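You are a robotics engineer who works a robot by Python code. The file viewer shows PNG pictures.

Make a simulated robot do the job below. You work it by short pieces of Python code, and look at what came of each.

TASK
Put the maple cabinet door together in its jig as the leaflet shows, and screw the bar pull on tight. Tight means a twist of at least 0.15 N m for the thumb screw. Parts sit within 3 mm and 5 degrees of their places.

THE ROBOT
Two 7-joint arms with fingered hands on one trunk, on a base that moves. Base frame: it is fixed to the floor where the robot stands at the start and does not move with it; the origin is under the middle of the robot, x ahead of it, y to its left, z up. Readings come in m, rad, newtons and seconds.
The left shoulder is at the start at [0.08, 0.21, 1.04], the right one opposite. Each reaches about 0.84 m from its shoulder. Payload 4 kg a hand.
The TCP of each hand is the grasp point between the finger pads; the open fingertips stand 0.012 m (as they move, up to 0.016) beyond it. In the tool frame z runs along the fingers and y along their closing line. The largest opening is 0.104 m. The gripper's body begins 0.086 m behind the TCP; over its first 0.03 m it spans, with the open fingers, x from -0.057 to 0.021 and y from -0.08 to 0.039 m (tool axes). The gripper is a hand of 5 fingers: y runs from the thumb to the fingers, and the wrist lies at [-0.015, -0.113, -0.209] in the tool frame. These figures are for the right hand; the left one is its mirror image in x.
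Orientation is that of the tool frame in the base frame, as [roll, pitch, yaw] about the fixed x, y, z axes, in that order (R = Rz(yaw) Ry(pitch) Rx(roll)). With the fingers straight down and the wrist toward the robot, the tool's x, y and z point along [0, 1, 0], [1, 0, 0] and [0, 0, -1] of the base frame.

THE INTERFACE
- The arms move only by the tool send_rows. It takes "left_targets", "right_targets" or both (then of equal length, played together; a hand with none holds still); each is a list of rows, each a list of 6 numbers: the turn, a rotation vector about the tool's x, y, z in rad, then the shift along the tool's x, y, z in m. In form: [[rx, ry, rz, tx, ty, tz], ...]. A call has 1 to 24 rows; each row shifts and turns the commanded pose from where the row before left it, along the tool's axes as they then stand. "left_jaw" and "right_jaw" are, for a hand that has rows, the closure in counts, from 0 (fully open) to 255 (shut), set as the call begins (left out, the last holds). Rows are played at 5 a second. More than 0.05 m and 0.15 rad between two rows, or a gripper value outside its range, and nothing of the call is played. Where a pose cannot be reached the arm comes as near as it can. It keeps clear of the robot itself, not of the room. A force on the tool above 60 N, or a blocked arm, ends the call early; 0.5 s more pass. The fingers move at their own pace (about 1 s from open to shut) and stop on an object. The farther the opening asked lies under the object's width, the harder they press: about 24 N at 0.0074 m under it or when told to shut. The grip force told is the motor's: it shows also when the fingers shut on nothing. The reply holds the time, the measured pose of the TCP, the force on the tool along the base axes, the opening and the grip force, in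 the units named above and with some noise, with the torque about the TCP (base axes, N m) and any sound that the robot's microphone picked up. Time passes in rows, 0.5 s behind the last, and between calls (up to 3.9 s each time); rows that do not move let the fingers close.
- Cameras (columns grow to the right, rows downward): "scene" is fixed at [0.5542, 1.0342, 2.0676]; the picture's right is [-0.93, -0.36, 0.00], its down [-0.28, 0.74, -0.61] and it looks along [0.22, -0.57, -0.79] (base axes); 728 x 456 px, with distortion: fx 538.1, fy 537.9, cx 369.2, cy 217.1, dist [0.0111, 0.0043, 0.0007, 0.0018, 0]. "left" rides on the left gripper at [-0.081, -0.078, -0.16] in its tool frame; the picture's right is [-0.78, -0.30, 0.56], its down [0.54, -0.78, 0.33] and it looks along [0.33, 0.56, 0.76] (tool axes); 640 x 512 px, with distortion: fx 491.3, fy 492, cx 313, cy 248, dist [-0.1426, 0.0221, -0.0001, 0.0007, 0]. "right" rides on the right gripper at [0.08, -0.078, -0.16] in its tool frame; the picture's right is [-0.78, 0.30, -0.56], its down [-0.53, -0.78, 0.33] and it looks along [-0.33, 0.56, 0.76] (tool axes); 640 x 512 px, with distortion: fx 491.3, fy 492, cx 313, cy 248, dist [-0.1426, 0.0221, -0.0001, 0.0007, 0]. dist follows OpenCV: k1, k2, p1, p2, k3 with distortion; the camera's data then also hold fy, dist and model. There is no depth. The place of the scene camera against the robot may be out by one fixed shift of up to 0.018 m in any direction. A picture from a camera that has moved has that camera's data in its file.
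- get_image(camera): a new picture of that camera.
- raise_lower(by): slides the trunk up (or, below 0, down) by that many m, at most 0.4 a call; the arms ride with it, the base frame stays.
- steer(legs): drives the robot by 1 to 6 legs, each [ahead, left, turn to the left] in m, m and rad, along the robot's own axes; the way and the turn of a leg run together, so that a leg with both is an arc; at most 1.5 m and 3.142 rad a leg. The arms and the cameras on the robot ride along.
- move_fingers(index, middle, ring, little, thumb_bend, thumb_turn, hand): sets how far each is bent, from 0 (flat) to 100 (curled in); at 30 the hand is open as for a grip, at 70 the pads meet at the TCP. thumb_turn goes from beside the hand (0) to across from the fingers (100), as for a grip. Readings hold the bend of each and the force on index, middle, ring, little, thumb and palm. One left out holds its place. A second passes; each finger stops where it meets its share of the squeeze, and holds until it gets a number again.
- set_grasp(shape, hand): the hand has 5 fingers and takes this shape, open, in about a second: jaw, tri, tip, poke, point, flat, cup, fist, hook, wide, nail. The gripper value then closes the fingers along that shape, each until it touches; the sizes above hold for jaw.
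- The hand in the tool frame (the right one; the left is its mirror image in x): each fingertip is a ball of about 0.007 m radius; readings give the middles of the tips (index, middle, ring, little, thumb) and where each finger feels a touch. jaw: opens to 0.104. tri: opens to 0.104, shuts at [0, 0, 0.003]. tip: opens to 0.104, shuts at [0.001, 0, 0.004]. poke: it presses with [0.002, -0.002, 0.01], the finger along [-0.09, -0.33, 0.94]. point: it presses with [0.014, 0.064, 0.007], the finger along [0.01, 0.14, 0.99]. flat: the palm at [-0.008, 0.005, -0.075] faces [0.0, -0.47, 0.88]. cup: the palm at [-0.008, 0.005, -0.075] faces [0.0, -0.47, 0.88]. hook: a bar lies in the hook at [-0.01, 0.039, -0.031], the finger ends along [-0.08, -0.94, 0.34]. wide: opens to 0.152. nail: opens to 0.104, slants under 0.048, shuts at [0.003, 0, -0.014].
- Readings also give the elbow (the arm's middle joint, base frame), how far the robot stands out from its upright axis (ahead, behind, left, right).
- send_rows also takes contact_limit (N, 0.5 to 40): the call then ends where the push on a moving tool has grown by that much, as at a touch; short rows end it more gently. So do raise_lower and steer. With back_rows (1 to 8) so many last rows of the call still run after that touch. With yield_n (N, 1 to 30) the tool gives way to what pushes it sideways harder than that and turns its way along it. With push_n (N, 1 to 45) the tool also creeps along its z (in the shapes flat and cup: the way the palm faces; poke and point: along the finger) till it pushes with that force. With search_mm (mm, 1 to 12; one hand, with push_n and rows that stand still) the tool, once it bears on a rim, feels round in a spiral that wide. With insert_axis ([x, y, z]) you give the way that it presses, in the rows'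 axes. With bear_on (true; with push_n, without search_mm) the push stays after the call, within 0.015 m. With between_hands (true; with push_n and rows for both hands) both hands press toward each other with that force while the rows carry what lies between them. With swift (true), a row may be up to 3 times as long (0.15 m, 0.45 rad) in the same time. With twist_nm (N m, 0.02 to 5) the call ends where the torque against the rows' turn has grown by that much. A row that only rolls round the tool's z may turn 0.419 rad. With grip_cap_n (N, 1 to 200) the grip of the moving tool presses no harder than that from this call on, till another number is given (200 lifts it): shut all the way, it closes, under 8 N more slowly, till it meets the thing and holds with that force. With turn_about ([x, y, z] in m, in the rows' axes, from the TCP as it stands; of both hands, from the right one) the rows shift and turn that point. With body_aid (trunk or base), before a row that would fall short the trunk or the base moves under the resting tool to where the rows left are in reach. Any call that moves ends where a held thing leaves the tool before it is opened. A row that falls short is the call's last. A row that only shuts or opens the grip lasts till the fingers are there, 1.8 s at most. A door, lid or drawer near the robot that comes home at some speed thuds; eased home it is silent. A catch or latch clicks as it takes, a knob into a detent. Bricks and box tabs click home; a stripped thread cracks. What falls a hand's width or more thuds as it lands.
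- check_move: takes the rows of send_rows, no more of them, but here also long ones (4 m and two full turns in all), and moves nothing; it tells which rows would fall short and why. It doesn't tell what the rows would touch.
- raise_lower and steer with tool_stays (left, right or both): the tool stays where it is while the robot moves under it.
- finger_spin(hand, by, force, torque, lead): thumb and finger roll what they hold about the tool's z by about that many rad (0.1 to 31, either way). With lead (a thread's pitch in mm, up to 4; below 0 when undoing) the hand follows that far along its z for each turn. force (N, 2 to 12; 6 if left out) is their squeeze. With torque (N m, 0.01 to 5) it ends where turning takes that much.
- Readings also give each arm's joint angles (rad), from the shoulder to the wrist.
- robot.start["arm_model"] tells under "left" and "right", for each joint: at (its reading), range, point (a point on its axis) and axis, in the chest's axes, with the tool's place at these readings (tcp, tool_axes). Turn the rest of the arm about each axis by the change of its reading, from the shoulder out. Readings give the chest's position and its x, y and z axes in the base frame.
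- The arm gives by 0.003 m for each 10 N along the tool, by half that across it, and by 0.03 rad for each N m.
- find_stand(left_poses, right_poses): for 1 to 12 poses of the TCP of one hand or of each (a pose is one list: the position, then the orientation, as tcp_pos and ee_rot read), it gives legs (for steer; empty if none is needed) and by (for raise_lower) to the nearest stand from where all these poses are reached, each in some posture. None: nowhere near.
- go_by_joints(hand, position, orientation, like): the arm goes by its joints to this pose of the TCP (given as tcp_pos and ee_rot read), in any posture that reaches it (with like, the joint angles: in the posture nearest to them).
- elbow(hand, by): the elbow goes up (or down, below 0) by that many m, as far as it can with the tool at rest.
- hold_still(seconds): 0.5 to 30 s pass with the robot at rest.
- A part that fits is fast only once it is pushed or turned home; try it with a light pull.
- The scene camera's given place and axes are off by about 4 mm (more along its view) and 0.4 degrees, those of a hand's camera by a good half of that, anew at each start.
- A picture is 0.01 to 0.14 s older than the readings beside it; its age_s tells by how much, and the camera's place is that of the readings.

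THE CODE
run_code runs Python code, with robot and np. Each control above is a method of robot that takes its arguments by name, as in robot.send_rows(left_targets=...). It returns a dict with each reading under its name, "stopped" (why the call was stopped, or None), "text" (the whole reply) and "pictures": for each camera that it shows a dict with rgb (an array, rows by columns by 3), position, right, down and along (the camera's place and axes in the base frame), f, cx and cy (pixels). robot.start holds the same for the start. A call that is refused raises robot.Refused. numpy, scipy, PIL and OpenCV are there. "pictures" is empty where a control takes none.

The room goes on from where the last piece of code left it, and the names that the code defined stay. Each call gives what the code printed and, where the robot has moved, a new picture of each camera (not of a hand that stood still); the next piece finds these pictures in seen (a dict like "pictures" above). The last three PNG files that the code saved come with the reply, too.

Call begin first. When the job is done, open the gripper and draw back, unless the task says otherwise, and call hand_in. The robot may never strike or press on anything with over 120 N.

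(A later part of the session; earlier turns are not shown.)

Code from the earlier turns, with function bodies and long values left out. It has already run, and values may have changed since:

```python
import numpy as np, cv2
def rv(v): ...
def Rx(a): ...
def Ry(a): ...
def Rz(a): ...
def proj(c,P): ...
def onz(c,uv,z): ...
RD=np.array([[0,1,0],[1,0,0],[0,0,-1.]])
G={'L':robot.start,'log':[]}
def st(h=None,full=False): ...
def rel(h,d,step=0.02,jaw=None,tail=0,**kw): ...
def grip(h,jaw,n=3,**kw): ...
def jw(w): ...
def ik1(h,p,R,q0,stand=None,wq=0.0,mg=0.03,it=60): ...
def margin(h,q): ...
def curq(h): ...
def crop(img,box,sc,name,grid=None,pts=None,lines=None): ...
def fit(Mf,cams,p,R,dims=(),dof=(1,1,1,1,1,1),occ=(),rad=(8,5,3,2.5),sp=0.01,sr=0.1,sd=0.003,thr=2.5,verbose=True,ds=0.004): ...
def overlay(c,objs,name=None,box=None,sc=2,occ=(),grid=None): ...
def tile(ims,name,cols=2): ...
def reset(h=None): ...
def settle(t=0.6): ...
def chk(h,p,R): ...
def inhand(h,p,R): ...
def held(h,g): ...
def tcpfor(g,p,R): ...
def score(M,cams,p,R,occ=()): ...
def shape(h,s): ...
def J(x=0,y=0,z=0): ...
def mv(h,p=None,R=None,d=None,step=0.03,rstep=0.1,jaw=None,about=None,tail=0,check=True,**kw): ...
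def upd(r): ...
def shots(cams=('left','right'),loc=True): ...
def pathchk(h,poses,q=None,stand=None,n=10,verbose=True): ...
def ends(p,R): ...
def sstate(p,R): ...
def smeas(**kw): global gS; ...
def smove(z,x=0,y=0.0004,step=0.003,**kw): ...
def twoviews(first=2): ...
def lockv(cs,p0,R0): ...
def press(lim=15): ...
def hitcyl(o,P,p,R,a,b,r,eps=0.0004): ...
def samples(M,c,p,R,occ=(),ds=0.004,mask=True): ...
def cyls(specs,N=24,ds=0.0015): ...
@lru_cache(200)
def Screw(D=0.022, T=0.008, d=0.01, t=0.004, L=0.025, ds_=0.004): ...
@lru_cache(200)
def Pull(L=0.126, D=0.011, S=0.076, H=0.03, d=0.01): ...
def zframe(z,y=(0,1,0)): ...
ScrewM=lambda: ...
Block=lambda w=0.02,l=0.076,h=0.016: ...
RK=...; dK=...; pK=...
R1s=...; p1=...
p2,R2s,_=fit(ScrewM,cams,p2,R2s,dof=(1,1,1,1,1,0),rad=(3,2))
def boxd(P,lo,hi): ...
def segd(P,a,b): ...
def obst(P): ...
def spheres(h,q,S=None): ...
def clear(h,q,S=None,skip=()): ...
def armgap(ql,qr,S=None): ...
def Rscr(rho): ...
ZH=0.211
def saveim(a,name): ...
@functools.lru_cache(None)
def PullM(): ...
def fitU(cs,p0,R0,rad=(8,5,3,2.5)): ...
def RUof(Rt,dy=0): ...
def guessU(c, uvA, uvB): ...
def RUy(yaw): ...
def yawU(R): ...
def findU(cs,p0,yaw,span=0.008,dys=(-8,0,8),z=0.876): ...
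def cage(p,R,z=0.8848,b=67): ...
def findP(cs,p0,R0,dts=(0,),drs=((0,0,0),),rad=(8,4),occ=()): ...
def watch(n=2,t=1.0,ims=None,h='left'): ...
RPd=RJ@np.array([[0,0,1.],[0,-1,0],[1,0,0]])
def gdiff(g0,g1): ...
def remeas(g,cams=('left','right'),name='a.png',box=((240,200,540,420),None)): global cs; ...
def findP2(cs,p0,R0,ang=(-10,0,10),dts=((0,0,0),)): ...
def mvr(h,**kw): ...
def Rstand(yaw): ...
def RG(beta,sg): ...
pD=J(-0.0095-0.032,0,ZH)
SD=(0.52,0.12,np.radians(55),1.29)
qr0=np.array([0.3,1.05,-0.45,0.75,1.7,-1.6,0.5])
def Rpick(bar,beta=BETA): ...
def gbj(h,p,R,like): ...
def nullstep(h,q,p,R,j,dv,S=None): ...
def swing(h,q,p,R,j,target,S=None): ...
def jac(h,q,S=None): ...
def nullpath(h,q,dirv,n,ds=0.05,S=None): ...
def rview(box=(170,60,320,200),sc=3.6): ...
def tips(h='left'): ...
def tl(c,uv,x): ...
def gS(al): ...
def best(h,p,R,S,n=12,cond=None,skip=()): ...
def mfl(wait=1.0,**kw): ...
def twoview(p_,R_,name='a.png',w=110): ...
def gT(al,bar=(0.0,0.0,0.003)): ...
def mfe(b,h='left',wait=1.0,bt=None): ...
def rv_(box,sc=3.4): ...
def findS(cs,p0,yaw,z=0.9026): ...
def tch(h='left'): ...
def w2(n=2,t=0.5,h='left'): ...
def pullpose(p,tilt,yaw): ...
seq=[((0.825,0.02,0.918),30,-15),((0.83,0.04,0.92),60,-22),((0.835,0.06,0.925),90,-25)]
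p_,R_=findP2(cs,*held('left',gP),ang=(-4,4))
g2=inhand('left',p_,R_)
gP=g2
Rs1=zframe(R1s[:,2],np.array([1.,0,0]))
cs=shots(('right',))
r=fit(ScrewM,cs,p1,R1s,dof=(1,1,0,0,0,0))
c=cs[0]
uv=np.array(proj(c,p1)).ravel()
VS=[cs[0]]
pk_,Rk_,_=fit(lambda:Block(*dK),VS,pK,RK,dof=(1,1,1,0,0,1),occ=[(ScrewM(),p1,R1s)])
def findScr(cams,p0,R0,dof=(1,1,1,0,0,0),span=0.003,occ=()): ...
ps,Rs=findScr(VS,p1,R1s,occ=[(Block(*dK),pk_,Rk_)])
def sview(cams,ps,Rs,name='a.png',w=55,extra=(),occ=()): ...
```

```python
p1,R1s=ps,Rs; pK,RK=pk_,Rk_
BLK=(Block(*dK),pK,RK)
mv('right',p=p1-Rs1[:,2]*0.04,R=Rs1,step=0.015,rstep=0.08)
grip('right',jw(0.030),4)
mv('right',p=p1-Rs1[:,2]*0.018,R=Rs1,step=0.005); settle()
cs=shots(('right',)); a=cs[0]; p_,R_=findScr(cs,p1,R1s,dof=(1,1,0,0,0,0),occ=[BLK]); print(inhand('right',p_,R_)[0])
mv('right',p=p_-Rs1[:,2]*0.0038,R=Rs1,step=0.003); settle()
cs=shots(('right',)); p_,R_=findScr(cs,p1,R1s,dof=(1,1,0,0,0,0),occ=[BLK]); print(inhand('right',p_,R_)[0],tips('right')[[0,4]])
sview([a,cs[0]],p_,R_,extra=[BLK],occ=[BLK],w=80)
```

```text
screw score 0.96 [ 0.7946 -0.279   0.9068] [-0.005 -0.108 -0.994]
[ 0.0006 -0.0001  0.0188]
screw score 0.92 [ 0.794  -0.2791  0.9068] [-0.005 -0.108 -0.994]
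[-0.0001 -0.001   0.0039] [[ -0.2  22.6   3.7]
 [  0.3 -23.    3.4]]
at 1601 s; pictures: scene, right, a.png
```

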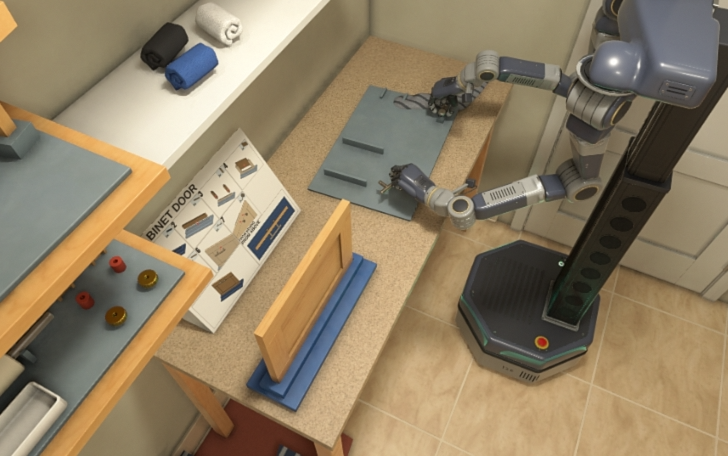

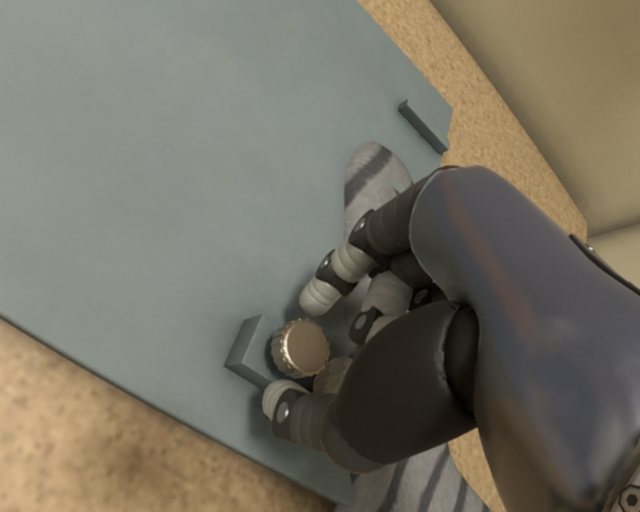

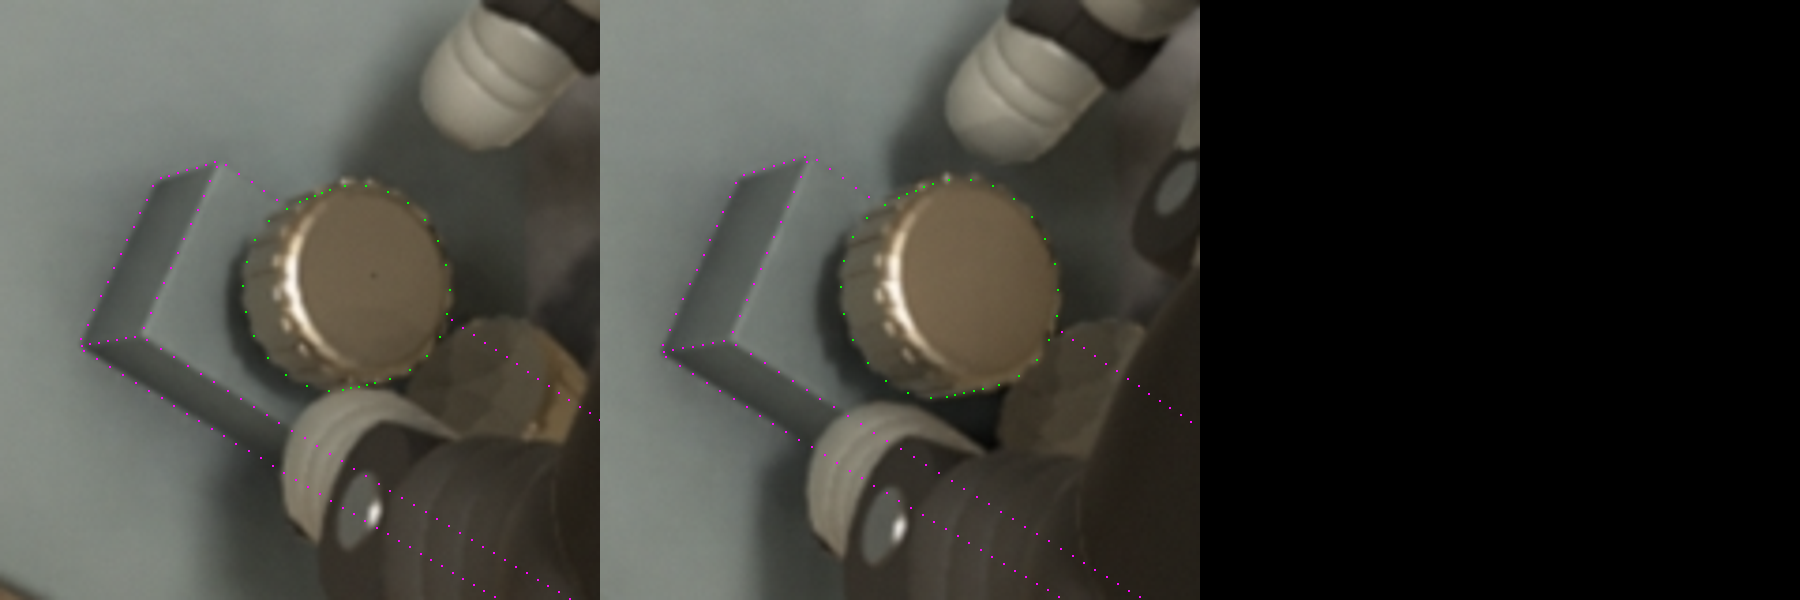

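```python
rel('right',Rs1@np.array([0,-0.0006,0]),step=0.001); settle()
grip('right',255,3,grip_cap_n=6); w2(2,0.5,'right')
a=shots(('right',))[0]
t0=G['L']['time']
r=upd(robot.finger_spin(hand='right',by=3.0,force=6)); print(r['stopped'],G['L']['time']-t0); print([l for l in r['text'].split('\n') if not l.startswith('left')][:40])
b=shots(('right',))[0]
p_,R_=findScr([b],p1,R1s,dof=(1,1,0,0,0,0),occ=[BLK]); print(inhand('right',p_,R_)[0],tips('right')[[0,4]])
sview([a,b],p_,R_,extra=[BLK],occ=[BLK],w=80)
```

```text
ff [5.2, 0.0, 5.0] tips [[0.1, 15.3, 3.9], [-8.4, -1.2, -56.8], [-0.6, -17.3, 2.1]] touch  [[0.2, 9.0, 4.1], -, -, -, [0.7, -10.8, 2.1]] F [0.15, -0.03, 0.02]
  ff [5.1, 0.0, 4.9] tips [[0.1, 15.3, 3.9], [-8.2, -2.1, -59.0], [-0.6, -17.3, 2.1]] touch  [[-0.2, 10.1, 4.5], -, -, -, [-0.2, -10.7, 2.2]] F [0.31, -0.39, 0.21]
  >> fingers rolled: 3.072 / strokes: 5
None 10.799999999999955
['time: 1615.2', 'right_tcp_pos: [0.7945, -0.2776, 0.91]', 'right_ee_rot: [-3.133, 0.109, 1.571]', 'right_ft_force: [0.6, -0.1, -0.3]', 'right_torque: [0.03, -0.01, 0.0]', 'right_opening: 0.0225', 'right_grasp_force: 0.1', 'right_shape: tip', 'right_bend: [61.0, 95.0, 98.0, 99.0, 63.0, 100.0]', 'right_finger forces: [0.1, 0.0, 0.0, 0.1, 0.0, 0.0]', 'right_fingertips: [[0.0072, 0.0189, 0.0054], [-0.008, -0.002, -0.0509], [-0.0248, -0.0061, -0.059], [-0.0361, -0.0072, -0.0657], [-0.0071, -0.019, 0.0029]]', 'right_joint angles: [-0.112, 0.082, -0.232, 1.667, -0.271, -1.164, 0.3]', 'right_elbow: [0.4031, -0.3574, 1.0487]', 'trunk travel left (down, up): [-0.725, 0.115]', 'robot x, y, heading: [0.3249, -0.1394, -0.047]', 'stands out: [0.523, 0.27, 0.369, 0.281]', 'chest position: [0.3282, -0.1395, 1.3496]', 'chest axes: [[0.999, -0.0455, -0.0017], [0.0455, 0.999, -0.0003], [0.0018,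 0.0002, 1.0]]', 'fingers rolled: 3.072', 'strokes: 5']
screw score 0.97 [ 0.791  -0.2782  0.9067] [-0.005 -0.108 -0.994]
[ 0.0007 -0.0035  0.0038] [[  7.2  18.9   5.4]
 [ -7.1 -19.    2.9]]
at 1615 s; pictures: scene, right, a.png
```

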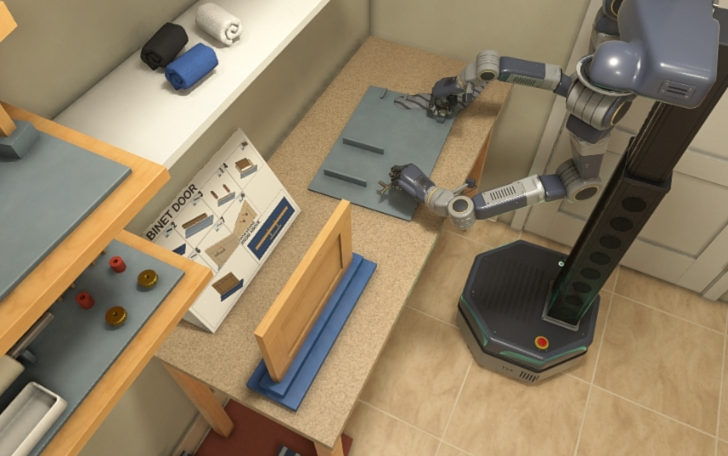

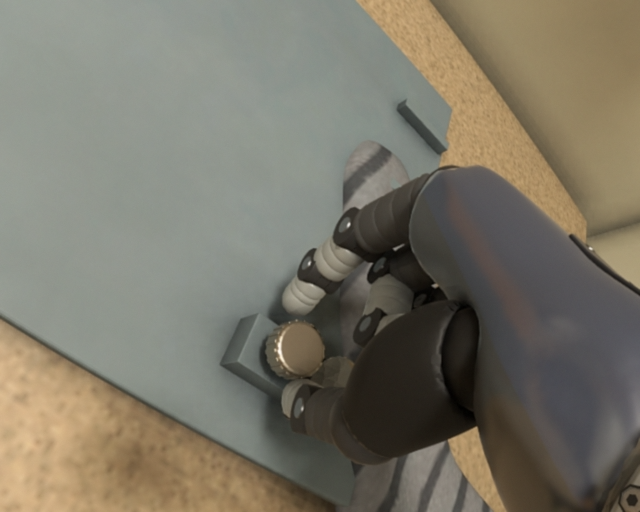

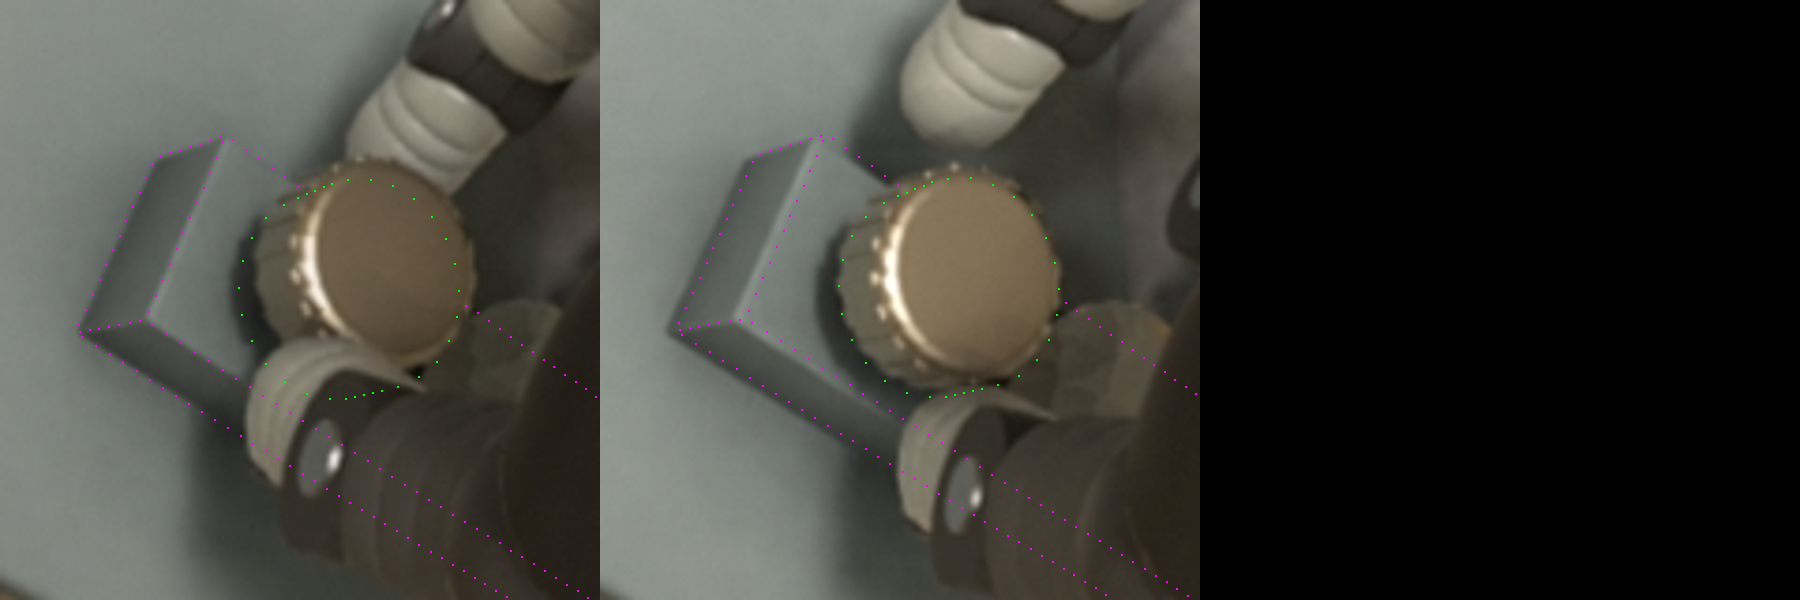

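```python
reset('right')
grip('right',jw(0.030),4); settle(); print(tips('right')[[0,4]])
b=shots(('right',))[0]
p_,R_=findScr([b],p1,R1s,dof=(1,1,0,0,0,0),occ=[BLK],span=0.002); g=inhand('right',p_,R_)[0]; print(g)
pk_,Rk_,_=fit(lambda:Block(*dK),[b],pK,RK,dof=(1,1,0,0,0,0),occ=[(ScrewM(),p_,R_)])
sview([b],p_,R_,extra=[BLK],occ=[BLK],w=80)
```

```text
[[  0.9  21.3   4.1]
 [ -0.3 -23.1   3.3]]
screw score 0.93 [ 0.7925 -0.2778  0.9067] [-0.005 -0.108 -0.994]
[ 0.0007 -0.0019  0.0037]
fit p [ 0.7932 -0.3051  0.8885] dp [-1.   1.2  0. ] drot(obj,deg) [0. 0. 0.] dims [] res [(60, 0.25)]
at 1617 s; pictures: scene, right, a.png
```

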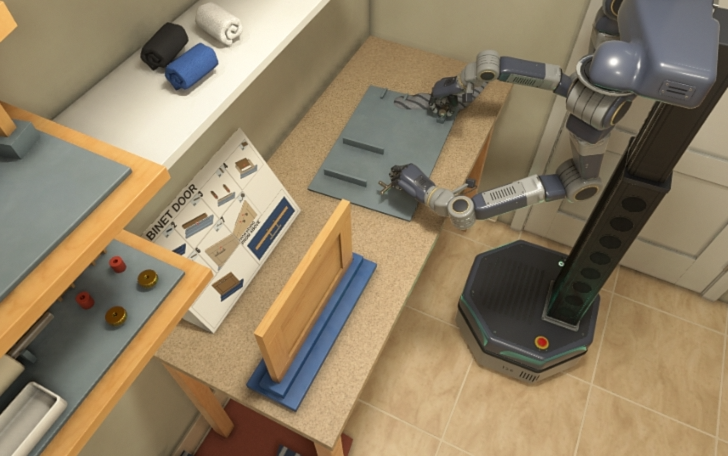

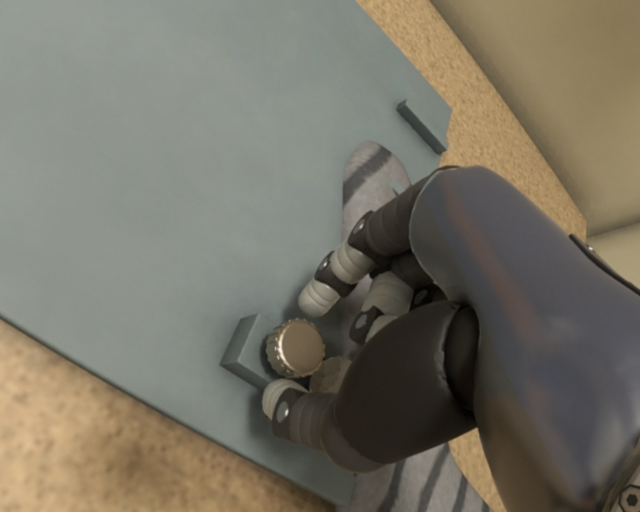

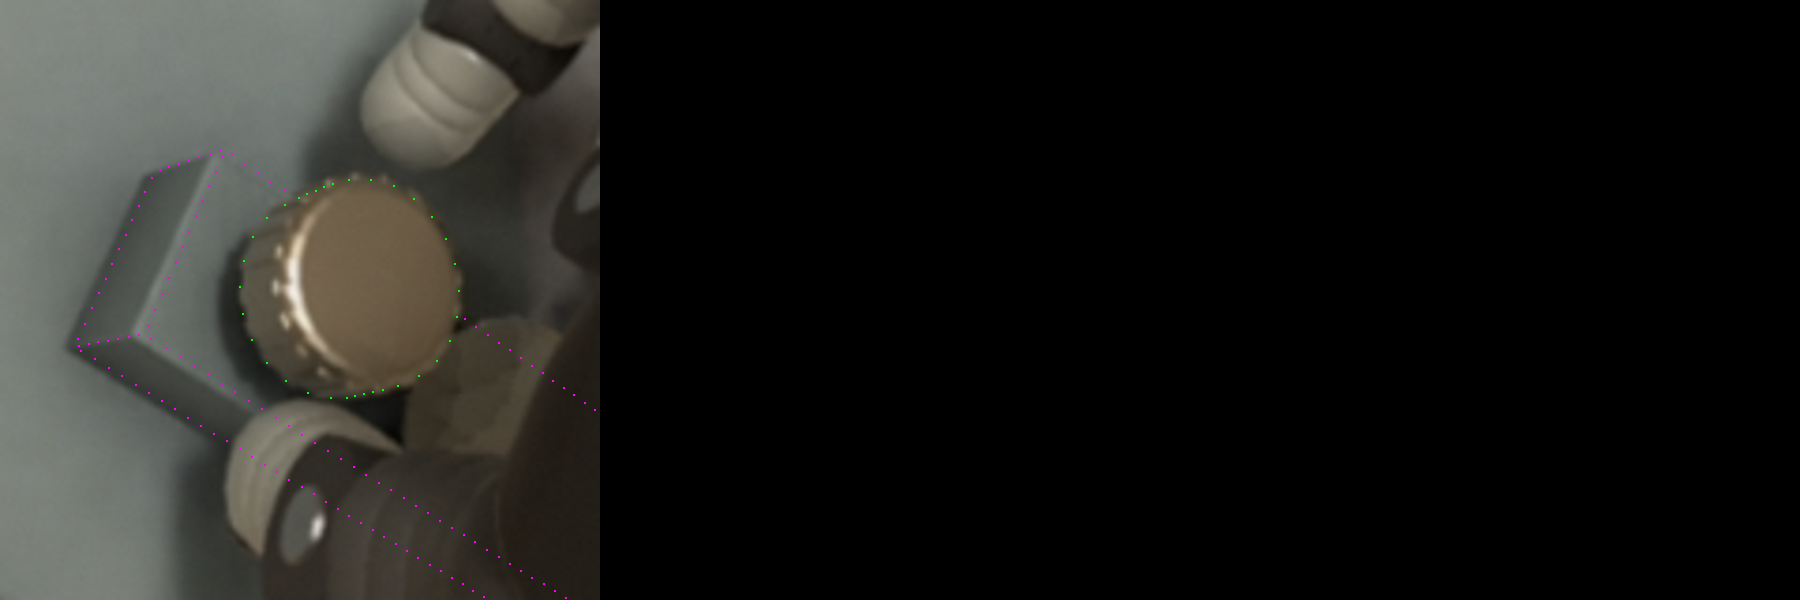

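```python
pK=pk_; BLK=(Block(*dK),pK,RK)
rel('right',Rs1@np.array([0.0004,-0.0012,0.0002]),step=0.001); settle()
grip('right',255,3,grip_cap_n=6); w2(1,0.5,'right')
mvr('right',d=-Rs1[:,2]*0.012,step=0.002); settle(); w2(1,0.5,'right')
mvr('right',d=-Rs1[:,2]*0.018,step=0.003); settle(); w2(1,0.5,'right')
mvr('right',d=[0.045,0.06,0.0],step=0.006); settle(); w2(1,0.5,'right')
b=shots(('right',))[0]
gR=(np.array([0,0,0.0036]),np.eye(3))
ps,Rs=held('right',gR)
p_,R_=findScr([b],ps,Rs,dof=(1,1,0,1,1,0),span=0.001); gR=inhand('right',p_,R_); print(gR)
sview([b],p_,R_,w=70)
```

```text
ff [5.9, 0.1, 5.8] tips [[-0.5, 14.1, 3.3], [-7.5, -3.2, -58.7], [-0.4, -18.9, 3.3]] touch  [[0.7, 9.9, 4.2], -, -, -, [1.0, -11.9, 0.9]] F [0.53, -0.64, 0.42]
  ff [5.4, 0.1, 5.7] tips [[-0.5, 14.1, 3.3], [-9.0, -2.3, -59.0], [0.7, -17.5, 2.5]] touch  [[1.5, 10.3, 4.2], -, -, -, [0.3, -11.6, 2.8]] F [-0.62, -0.29, -0.35]
  ff [5.6, 0.0, 5.7] tips [[-0.5, 14.1, 3.3], [-9.0, -2.3, -59.0], [0.3, -18.1, 3.6]] touch  [[0.8, 10.3, 4.2], -, -, -, [1.8, -12.1, 3.3]] F [0.42, -0.38, -0.38]
  ff [6.1, 0.1, 6.1] tips [[1.2, 15.3, 4.2], [-9.0, -2.3, -59.0], [0.3, -16.7, 3.6]] touch  [[1.8, 10.2, 3.7], -, -, -, [0.6, -10.5, 2.3]] F [-0.27, 0.4, -0.47]
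screw score 0.78 [ 0.8339 -0.2153  0.935 ] [ 0.102 -0.035 -0.994]
(array([-0.    , -0.004 ,  0.0036]), array([[ 0.9972, -0.0041,  0.0746],
       [-0.0041,  0.9941,  0.1088],
       [-0.0746, -0.1088,  0.9913]]))
at 1630 s; pictures: scene, right, a.png
```

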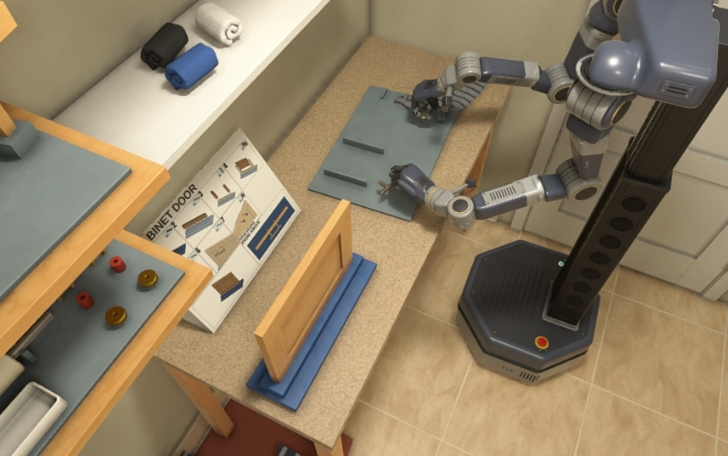

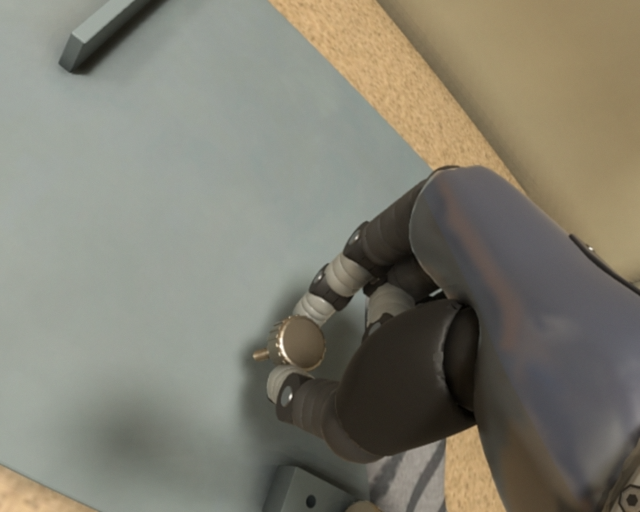

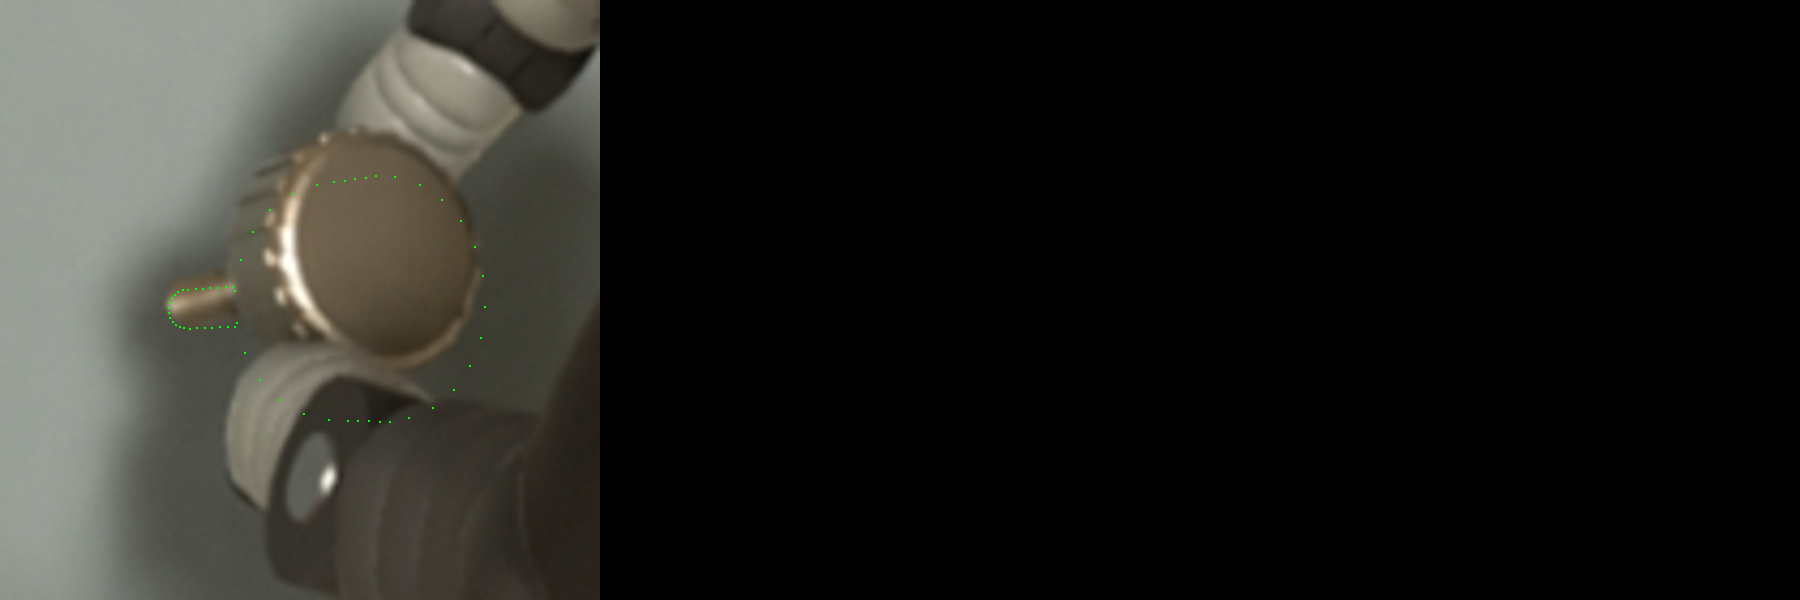

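```python
gR=(np.array([0.0006,-0.0003,0.0036]),np.eye(3))
Rh=zframe(np.array([0.0,1,0]),np.array([0.87,0,-0.5])); print(Rh.round(2))
ph=np.array([0.86,-0.10,0.94])
q,w,m=pathchk('right',[([0.85,-0.15,0.94],zframe(np.array([0,0.7,-0.7]),np.array([1,0,0.]))),(ph,Rh)]); print(clear('right',q),armgap(curq('left'),q))
cl=shots(('left',))[0]; print(proj(cl,ph))
```

```text
[[ 0.5   0.87  0.  ]
 [-0.    0.    1.  ]
 [ 0.87 -0.5   0.  ]]
right [ 0.85 -0.15  0.94] err 0.0000 margin 0.77 q [-0.04  0.21 -0.16  1.37  0.71 -0.83  0.17] elbow [ 0.441 -0.357  1.053]
right [ 0.86 -0.1   0.94] err 0.0000 margin 0.77 q [-0.13  0.3  -0.05  0.95  1.46 -0.82  0.28] elbow [ 0.465 -0.348  1.058]
(0.006, 'table', 14) 0.17314728714590277
[[556.0261  97.3728]]
at 1630 s; pictures: none, as the robot has not moved
```

```python
ph=np.array([0.86,-0.085,0.965])
mvr('right',p=[0.85,-0.15,0.955],R=zframe(np.array([0,0.7,-0.7]),np.array([1,0,0.])),step=0.008,rstep=0.05)
mvr('right',p=ph,R=Rh,step=0.008,rstep=0.05); settle(); w2(2,1.0,'right'); w2(1,0.5)
cs=shots()
ps,Rs=held('right',gR)
def findScr2(cams,p0,R0,ang=(-6,0,6),dof=(1,1,1,1,1,0),occ=()):
    best=[]
    for a in ang:
        for b in ang:
            try: p_,R_,_=fit(ScrewM,cams,p0,R0@rv(np.radians([a,b,0])),dof=dof,verbose=False,rad=(6,3,2),occ=occ,sp=0.002)
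            except Exception: continue
            best.append((score(ScrewM(),cams,p_,R_,occ=occ),p_,R_))
    best.sort(key=lambda t:-t[0]); s,p_,R_=best[0]; print('screw score %.2f'%s,p_.round(4),R_[:,2].round(3)); return p_,R_
p_,R_=findScr2(cs,ps,Rs); g=inhand('right',p_,R_); print(g[0],g[1][:,2])
sview(cs,p_,R_,w=60)
```

```text
ff [6.2, 0.0, 6.1] tips [[1.2, 14.2, 3.2], [-9.0, -2.3, -59.0], [0.3, -16.6, 2.4]] touch  [[1.4, 10.2, 4.9], -, -, -, [1.1, -11.4, 3.5]] F [-0.02, 0.23, -0.32]
  ff [6.2, 0.0, 6.1] tips [[1.2, 14.2, 3.2], [-9.0, -2.3, -59.0], [0.3, -16.6, 2.4]] touch  [[1.7, 10.2, 4.3], -, -, -, [0.5, -11.0, 2.9]] F [0.2, 0.09, -0.07]
  ff [3.1, 2.9, 7.0] tips [[-7.9, 9.8, 4.3], [9.0, 10.9, 4.3], [1.4, -12.1, 2.9]] touch  [[-8.7, 5.0, 3.6], [9.0, 4.1, 3.8], -, -, [1.2, -6.1, 3.7]] F [-0.02, 0.05, -1.54]
screw score 0.91 [ 0.8617 -0.0823  0.9682] [ 0.016  1.    -0.025]
[ 0.0021 -0.0009  0.0028] [-0.0146  0.0255  0.9996]
at 1641 s; pictures: scene, right, a.png
```

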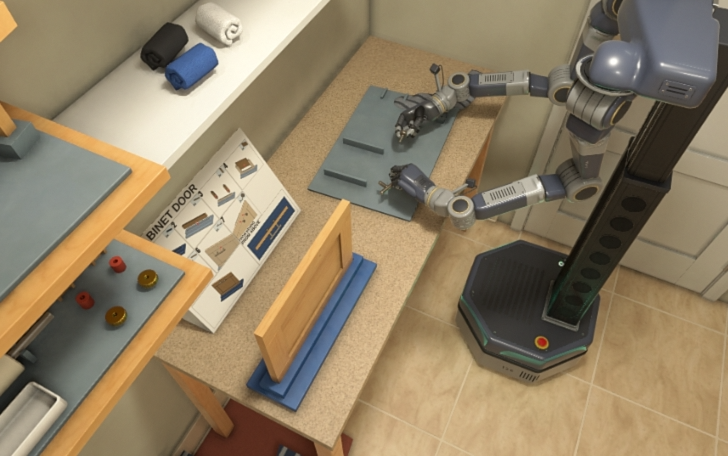

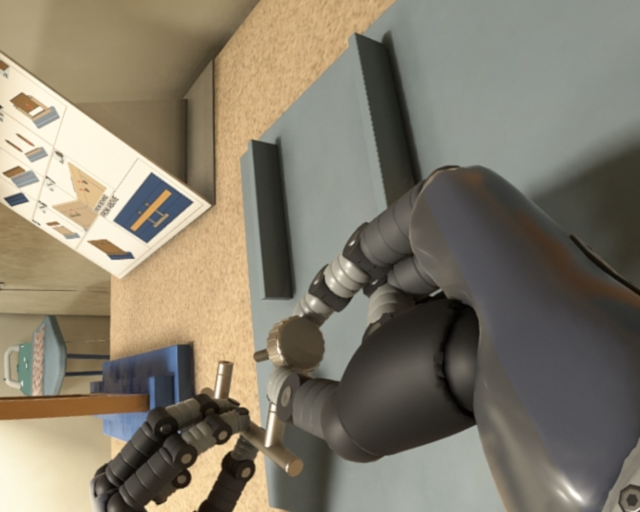

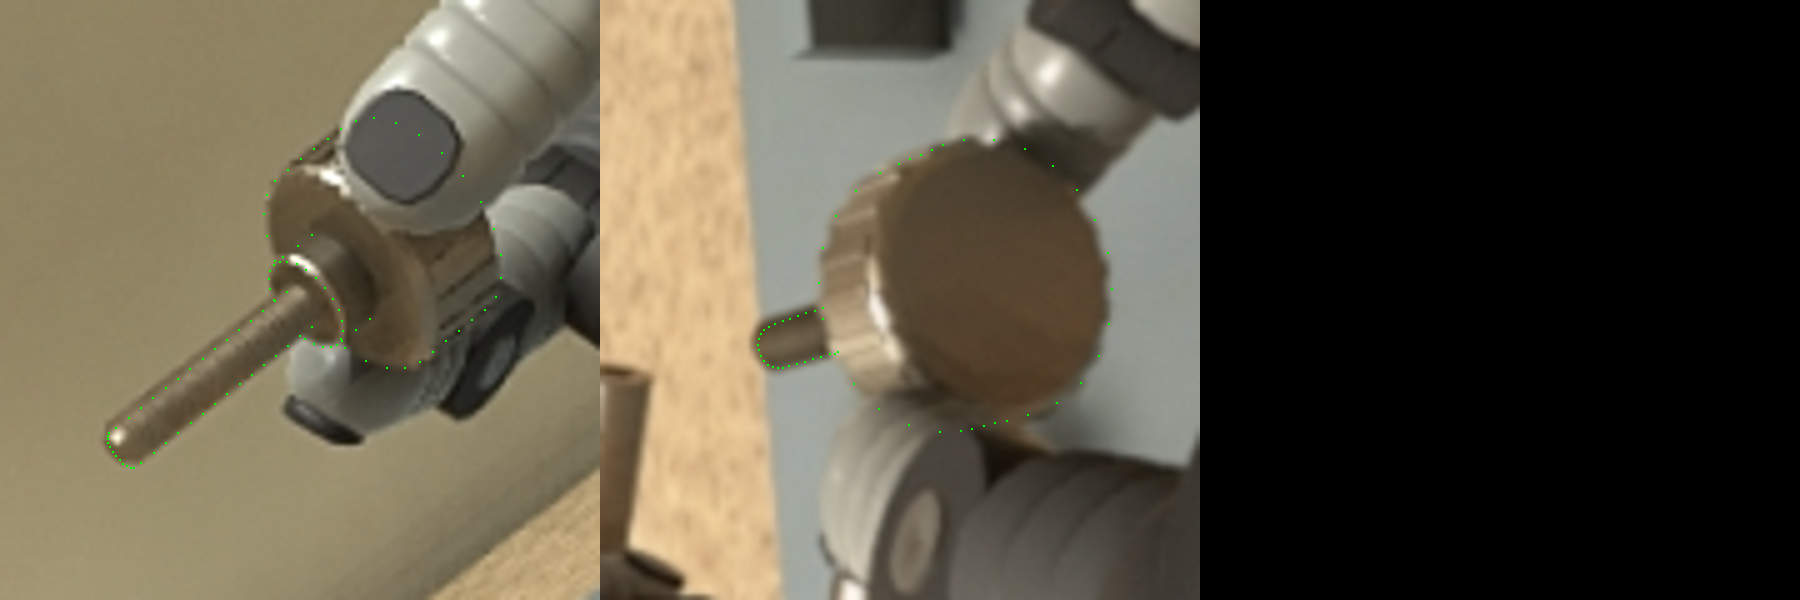

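```python
gR=g
def R2(lam,sg): 
    z=np.array([0,-np.sin(np.radians(lam)),-np.cos(np.radians(lam))]); return zframe(z,np.array([sg*1.,0,0]))
for S in [SD,(0.50,0.10,np.radians(45),1.29),(0.50,0.14,np.radians(45),1.29)]:
    print('stand',np.round(S,2))
    for sg in (1,-1):
        for lam in (35,50):
            R=R2(lam,sg); o=best('right',p2-R[:,2]*0.0035,R,S)
            print('  ',sg,lam,o[:1])
    for yy in (-0.038,0.038):
        q,e=ik1('right',J(0.022,yy,ZH),Rscr(30),qr0,S,wq=0.1); print('   door',q.round(2),round(e,4),round(margin('right',q),2),clear('right',q,S,skip=('door',)))
    p,R=tcpfor(gP,pD,RPd); print('   left',best('left',p,R,S,cond=lambda q:abs(q[0])<1.3 and q[5]<0,skip=('door',))[:1])
```

```text
stand [0.52 0.12 0.96 1.29]
   1 35 [(0.6, [0.94, -0.55, 1.36, 1.82, 1.08, -0.98, -1.6], [0.58, 0.08, 1.04], (0.046, 'table', 13))]
   1 50 [(0.52, [1.19, -0.63, 1.03, 1.85, 1.16, -0.6, -1.87], [0.56, 0.12, 1.05], (0.039, 'table', 15))]
   -1 35 [(0.73, [0.76, 0.78, 1.84, 1.7, 1.64, 0.97, -1.16], [0.94, 0.12, 1.08], (0.029, 'table', 13))]
   -1 50 [(0.6, [0.47, 0.62, 1.97, 1.68, 1.58, 0.91, -0.73], [0.89, 0.16, 1.05], (0.013, 'table', 14))]
   door [ 0.68  0.83 -0.74  1.15  1.8  -1.58  0.66] 0.0 0.43 (0.065, 'leaf', 12)
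   door [ 0.4   0.97 -0.55  0.81  1.71 -1.55  0.56] 0.0 0.45 (0.065, 'leaf', 12)
   left [(0.81, [0.6, 0.52, -0.93, 1.76, 1.31, -0.79, -0.71], [0.38, 0.44, 1.03], (0.19, 'wood', 13))]
stand [0.5  0.1  0.79 1.29]
   1 35 [(0.57, [1.04, -0.57, 0.98, 2.0, -2.22, 0.9, 1.66], [0.54, 0.07, 1.04], (0.046, 'table', 13))]
   1 50 [(0.5, [1.29, -0.65, 0.67, 2.0, -2.2, 0.53, 1.38], [0.54, 0.11, 1.06], (0.039, 'table', 15))]
   -1 35 [(0.61, [0.32, 0.85, 1.95, 1.76, 1.53, 1.03, -1.0], [0.9, 0.13, 1.1], (0.029, 'table', 13))]
   -1 50 [(0.51, [0.04, 0.7, 2.06, 1.72, 1.47, 1.03, -0.57], [0.84, 0.15, 1.07], (0.013, 'table', 14))]
   door [ 0.29  1.   -0.59  0.76  1.75 -1.6   0.52] 0.0 0.41 (0.065, 'leaf', 12)
   door [-0.    1.31 -0.35  0.08  1.6  -1.59  0.24] 0.0 0.04 (0.065, 'leaf', 12)
   left [(0.78, [0.75, 0.45, -0.82, 1.79, 1.29, -0.88, -0.75], [0.4, 0.42, 1.02], (0.19, 'wood', 13))]
stand [0.5  0.14 0.79 1.29]
   1 35 [(0.62, [0.79, -0.53, 1.23, 1.89, -2.19, 0.93, 1.67], [0.55, 0.07, 1.04], (0.046, 'table', 13))]
   1 50 [(0.6, [1.13, -0.55, 0.88, 1.91, -2.17, 0.61, 1.37], [0.55, 0.12, 1.04], (0.039, 'table', 15))]
   -1 35 [(0.7, [0.52, 0.86, 1.86, 1.67, 1.5, 0.98, -1.05], [0.92, 0.12, 1.1], (0.029, 'table', 13))]
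   -1 50 [(0.63, [0.25, 0.66, 1.93, 1.64, 1.49, 0.98, -0.64], [0.86, 0.16, 1.06], (0.013, 'table', 14))]
   door [ 0.44  0.93 -0.71  0.94  1.82 -1.61  0.57] 0.0 0.4 (0.065, 'leaf', 12)
   door [ 0.15  1.11 -0.49  0.51  1.7  -1.6   0.42] 0.0 0.41 (0.065, 'leaf', 12)
   left [(0.66, [0.75, 0.37, -0.88, 1.9, 1.16, -0.86, -0.67], [0.39, 0.44, 1.01], (0.19, 'wood', 13))]
at 1641 s; pictures: none, as the robot has not moved
```

```python
LS=0.0045+0.0056+0.0235
def stip(p,R): return p+R[:,2]*LS
hK1=pK+RK@np.array([0,0.025,0]); hK2=pK+RK@np.array([0,-0.025,0]); print(hK1,hK2,RK.round(3),dK)
Rv=zframe(np.array([0,0,-1.]),np.array([1.,0,0]))
mvr('right',p=[0.85,-0.17,0.96],R=zframe(np.array([0,0.7,-0.7]),np.array([1,0,0.])),step=0.01,rstep=0.06)
pt,Rt=tcpfor(gR,np.array([hK1[0]+0.005,hK1[1]+0.02,0.8885+LS+0.025]),Rv@np.eye(3))
mvr('right',p=pt,R=Rt,step=0.01,rstep=0.06)
pt,Rt=tcpfor(gR,np.array([hK1[0],hK1[1],0.8885+LS+0.008]),Rv)
mvr('right',p=pt,R=Rt,step=0.004); settle(); w2(1,0.5,'right')
b=shots(('right',))[0]
ps,Rs=held('right',gR)
uv=np.array(proj(b,stip(ps,Rs))).ravel(); print(uv,proj(b,np.r_[hK1[:2],0.8885]))
overlay(b,[(ScrewM(),ps,Rs),BLK],name='a.png',box=(200,300,340,410),sc=7,grid=10)
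```

```text
[ 0.7937 -0.2801  0.8885] [ 0.7927 -0.3301  0.8885] [[ 1.     0.021  0.   ]
 [-0.021  1.     0.   ]
 [ 0.     0.     1.   ]] [0.024  0.0795 0.0153]
  ff [5.7, 0.0, 5.7] tips [[1.4, 14.1, 4.2], [-9.0, -2.3, -59.0], [0.8, -17.5, 3.4]] touch  [[1.0, 9.8, 3.6], -, -, -, [1.8, -12.4, 3.7]] F [0.31, 0.05, -0.48]
[258.6071 357.8533] [[253.2029 358.6862]]
at 1650 s; pictures: scene, right, a.png
```

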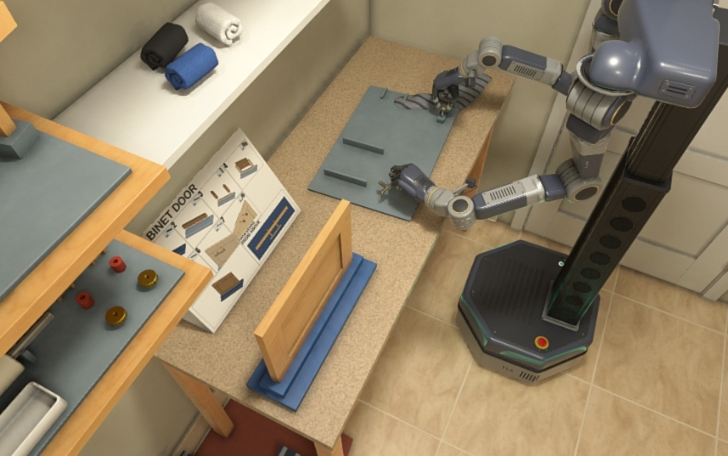

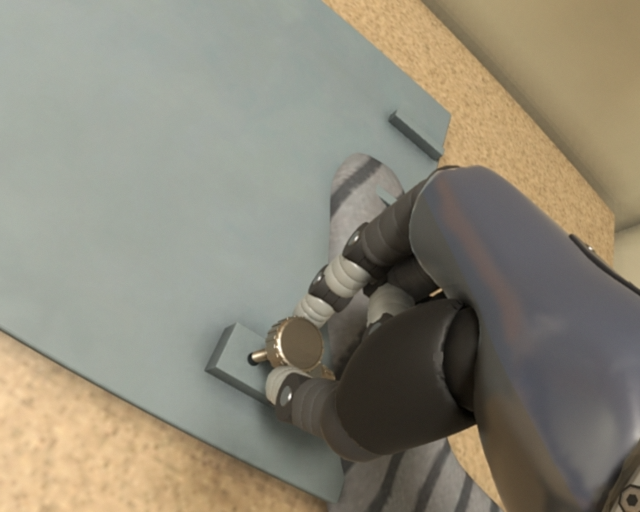

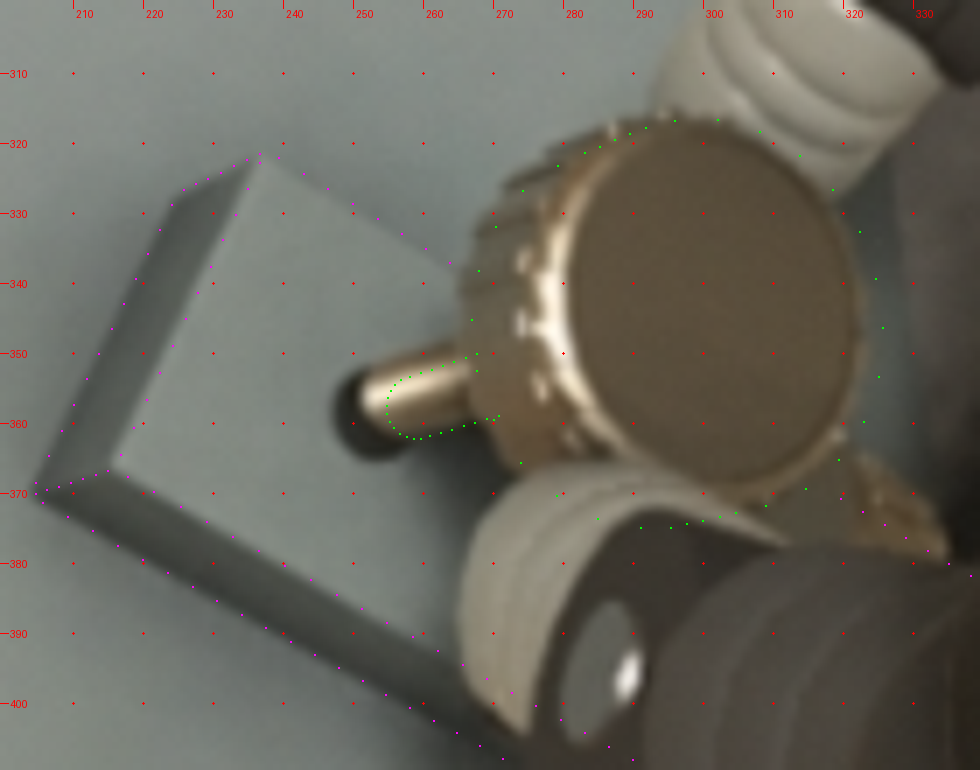

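```python
def P3(x): return np.array(x,float).ravel()
tipw=P3(onz(b,(255.5,357.0),stip(ps,Rs)[2])); hole=P3(onz(b,(253.3,358.8),0.8885)); print(tipw,hole,(hole-tipw)*1000)
d=hole-tipw; d[2]=-0.005
mvr('right',d=d,step=0.002); settle()
b1=shots(('right',))[0]
r=rel('right',[0,0,-0.008],step=0.001,contact_limit=1.5); settle(); w2(1,0.5,'right')
b2=shots(('right',))[0]
tile([crop(x['rgb'],(215,305,335,400),6,None,grid=10) for x in (b1,b2)],'a.png')
```

```text
[ 0.7921 -0.2777  0.8967] [ 0.7937 -0.2801  0.8885] [ 1.5664 -2.4245 -8.1882]
  ff [5.6, 0.0, 5.8] tips [[0.0, 15.2, 4.1], [-9.0, -2.3, -59.0], [0.1, -17.3, 1.6]] touch  [[1.3, 10.4, 4.0], -, -, -, [0.8, -11.9, 1.0]] F [-0.1, 0.07, -0.68]
at 1655 s; pictures: scene, right, a.png
```

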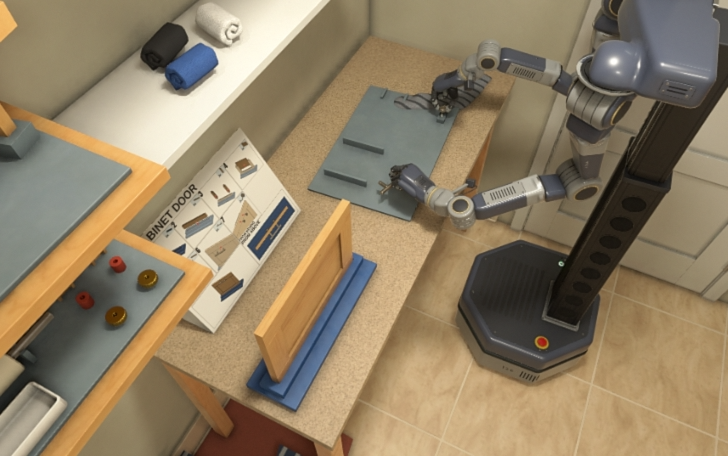

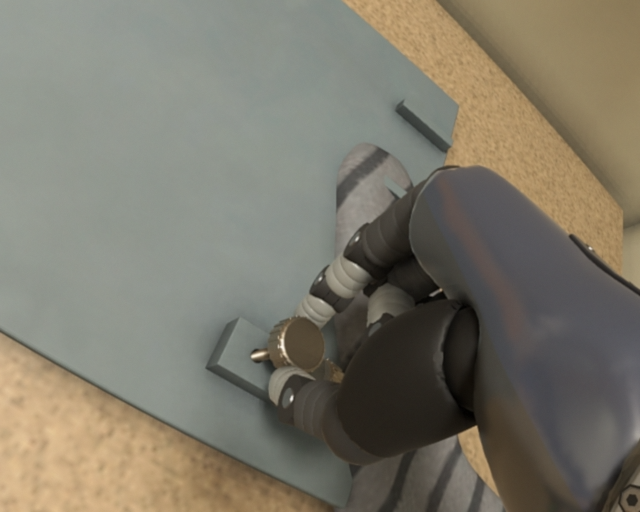

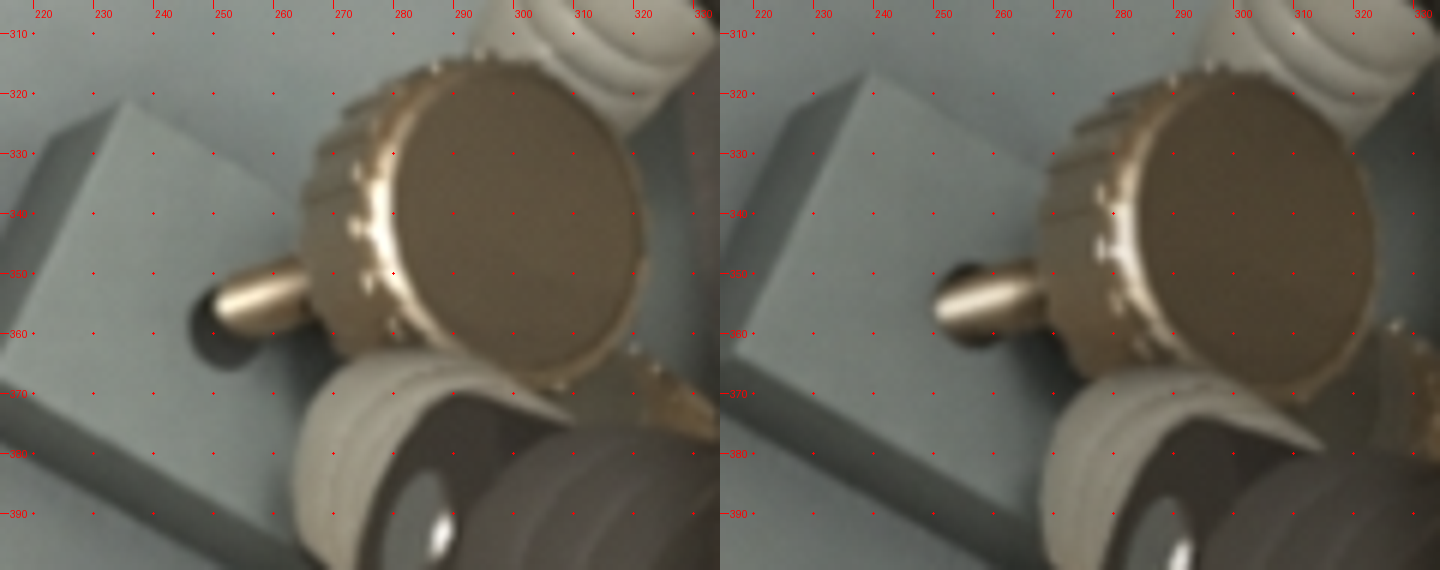

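```python
r=rel('right',[0,0,-0.0095],step=0.001,contact_limit=1.5); settle(); w2(1,0.5,'right'); st('right')
grip('right',jw(0.031),5); settle()
mvr('right',d=[0,0,0.03],step=0.006); settle()
VS=[shots(('right',))[0]]
lam=50; Rl2=R2(lam,1)
q,w,m=pathchk('right',[(p2-Rl2[:,2]*0.05+[0,0,0.02],Rl2),(p2-Rl2[:,2]*0.0035,Rl2)]); print(clear('right',q),armgap(curq('left'),q))
print(chk('right',p2-Rl2[:,2]*0.05+[0,0,0.02],Rl2))
```

```text
ff [5.6, 0.0, 5.7] tips [[0.0, 15.2, 4.1], [-9.0, -2.3, -59.0], [-0.5, -17.8, 3.6]] touch  [[1.4, 10.0, 4.0], -, -, -, [1.5, -11.8, 2.9]] F [0.27, 0.75, -0.48]
right p [ 0.7958 -0.2843  0.9103] z [-0.032  0.016 -0.999] y [ 0.999  0.004 -0.032] F [-0.6, 0.1, -0.5] T [0.0, 0.04, -0.02] open 0.0163 g 6.1 ff [5.6, 0.0, 0.1, 0.0, 5.7, 0.0]
right [ 0.793 -0.27   0.953] err 0.0000 margin 0.47 q [-0.72  0.3  -0.02  1.34 -1.02 -1.54  0.36] elbow [ 0.451 -0.31   1.058]
right [ 0.793 -0.305  0.903] err 0.0000 margin 0.47 q [-0.77  0.22  0.14  1.27 -1.07 -1.37  0.44] elbow [ 0.429 -0.32   1.053]
(0.039, 'table', 15) 0.1321049159195248
every row is in reach
at 1663 s; pictures: scene, right
```

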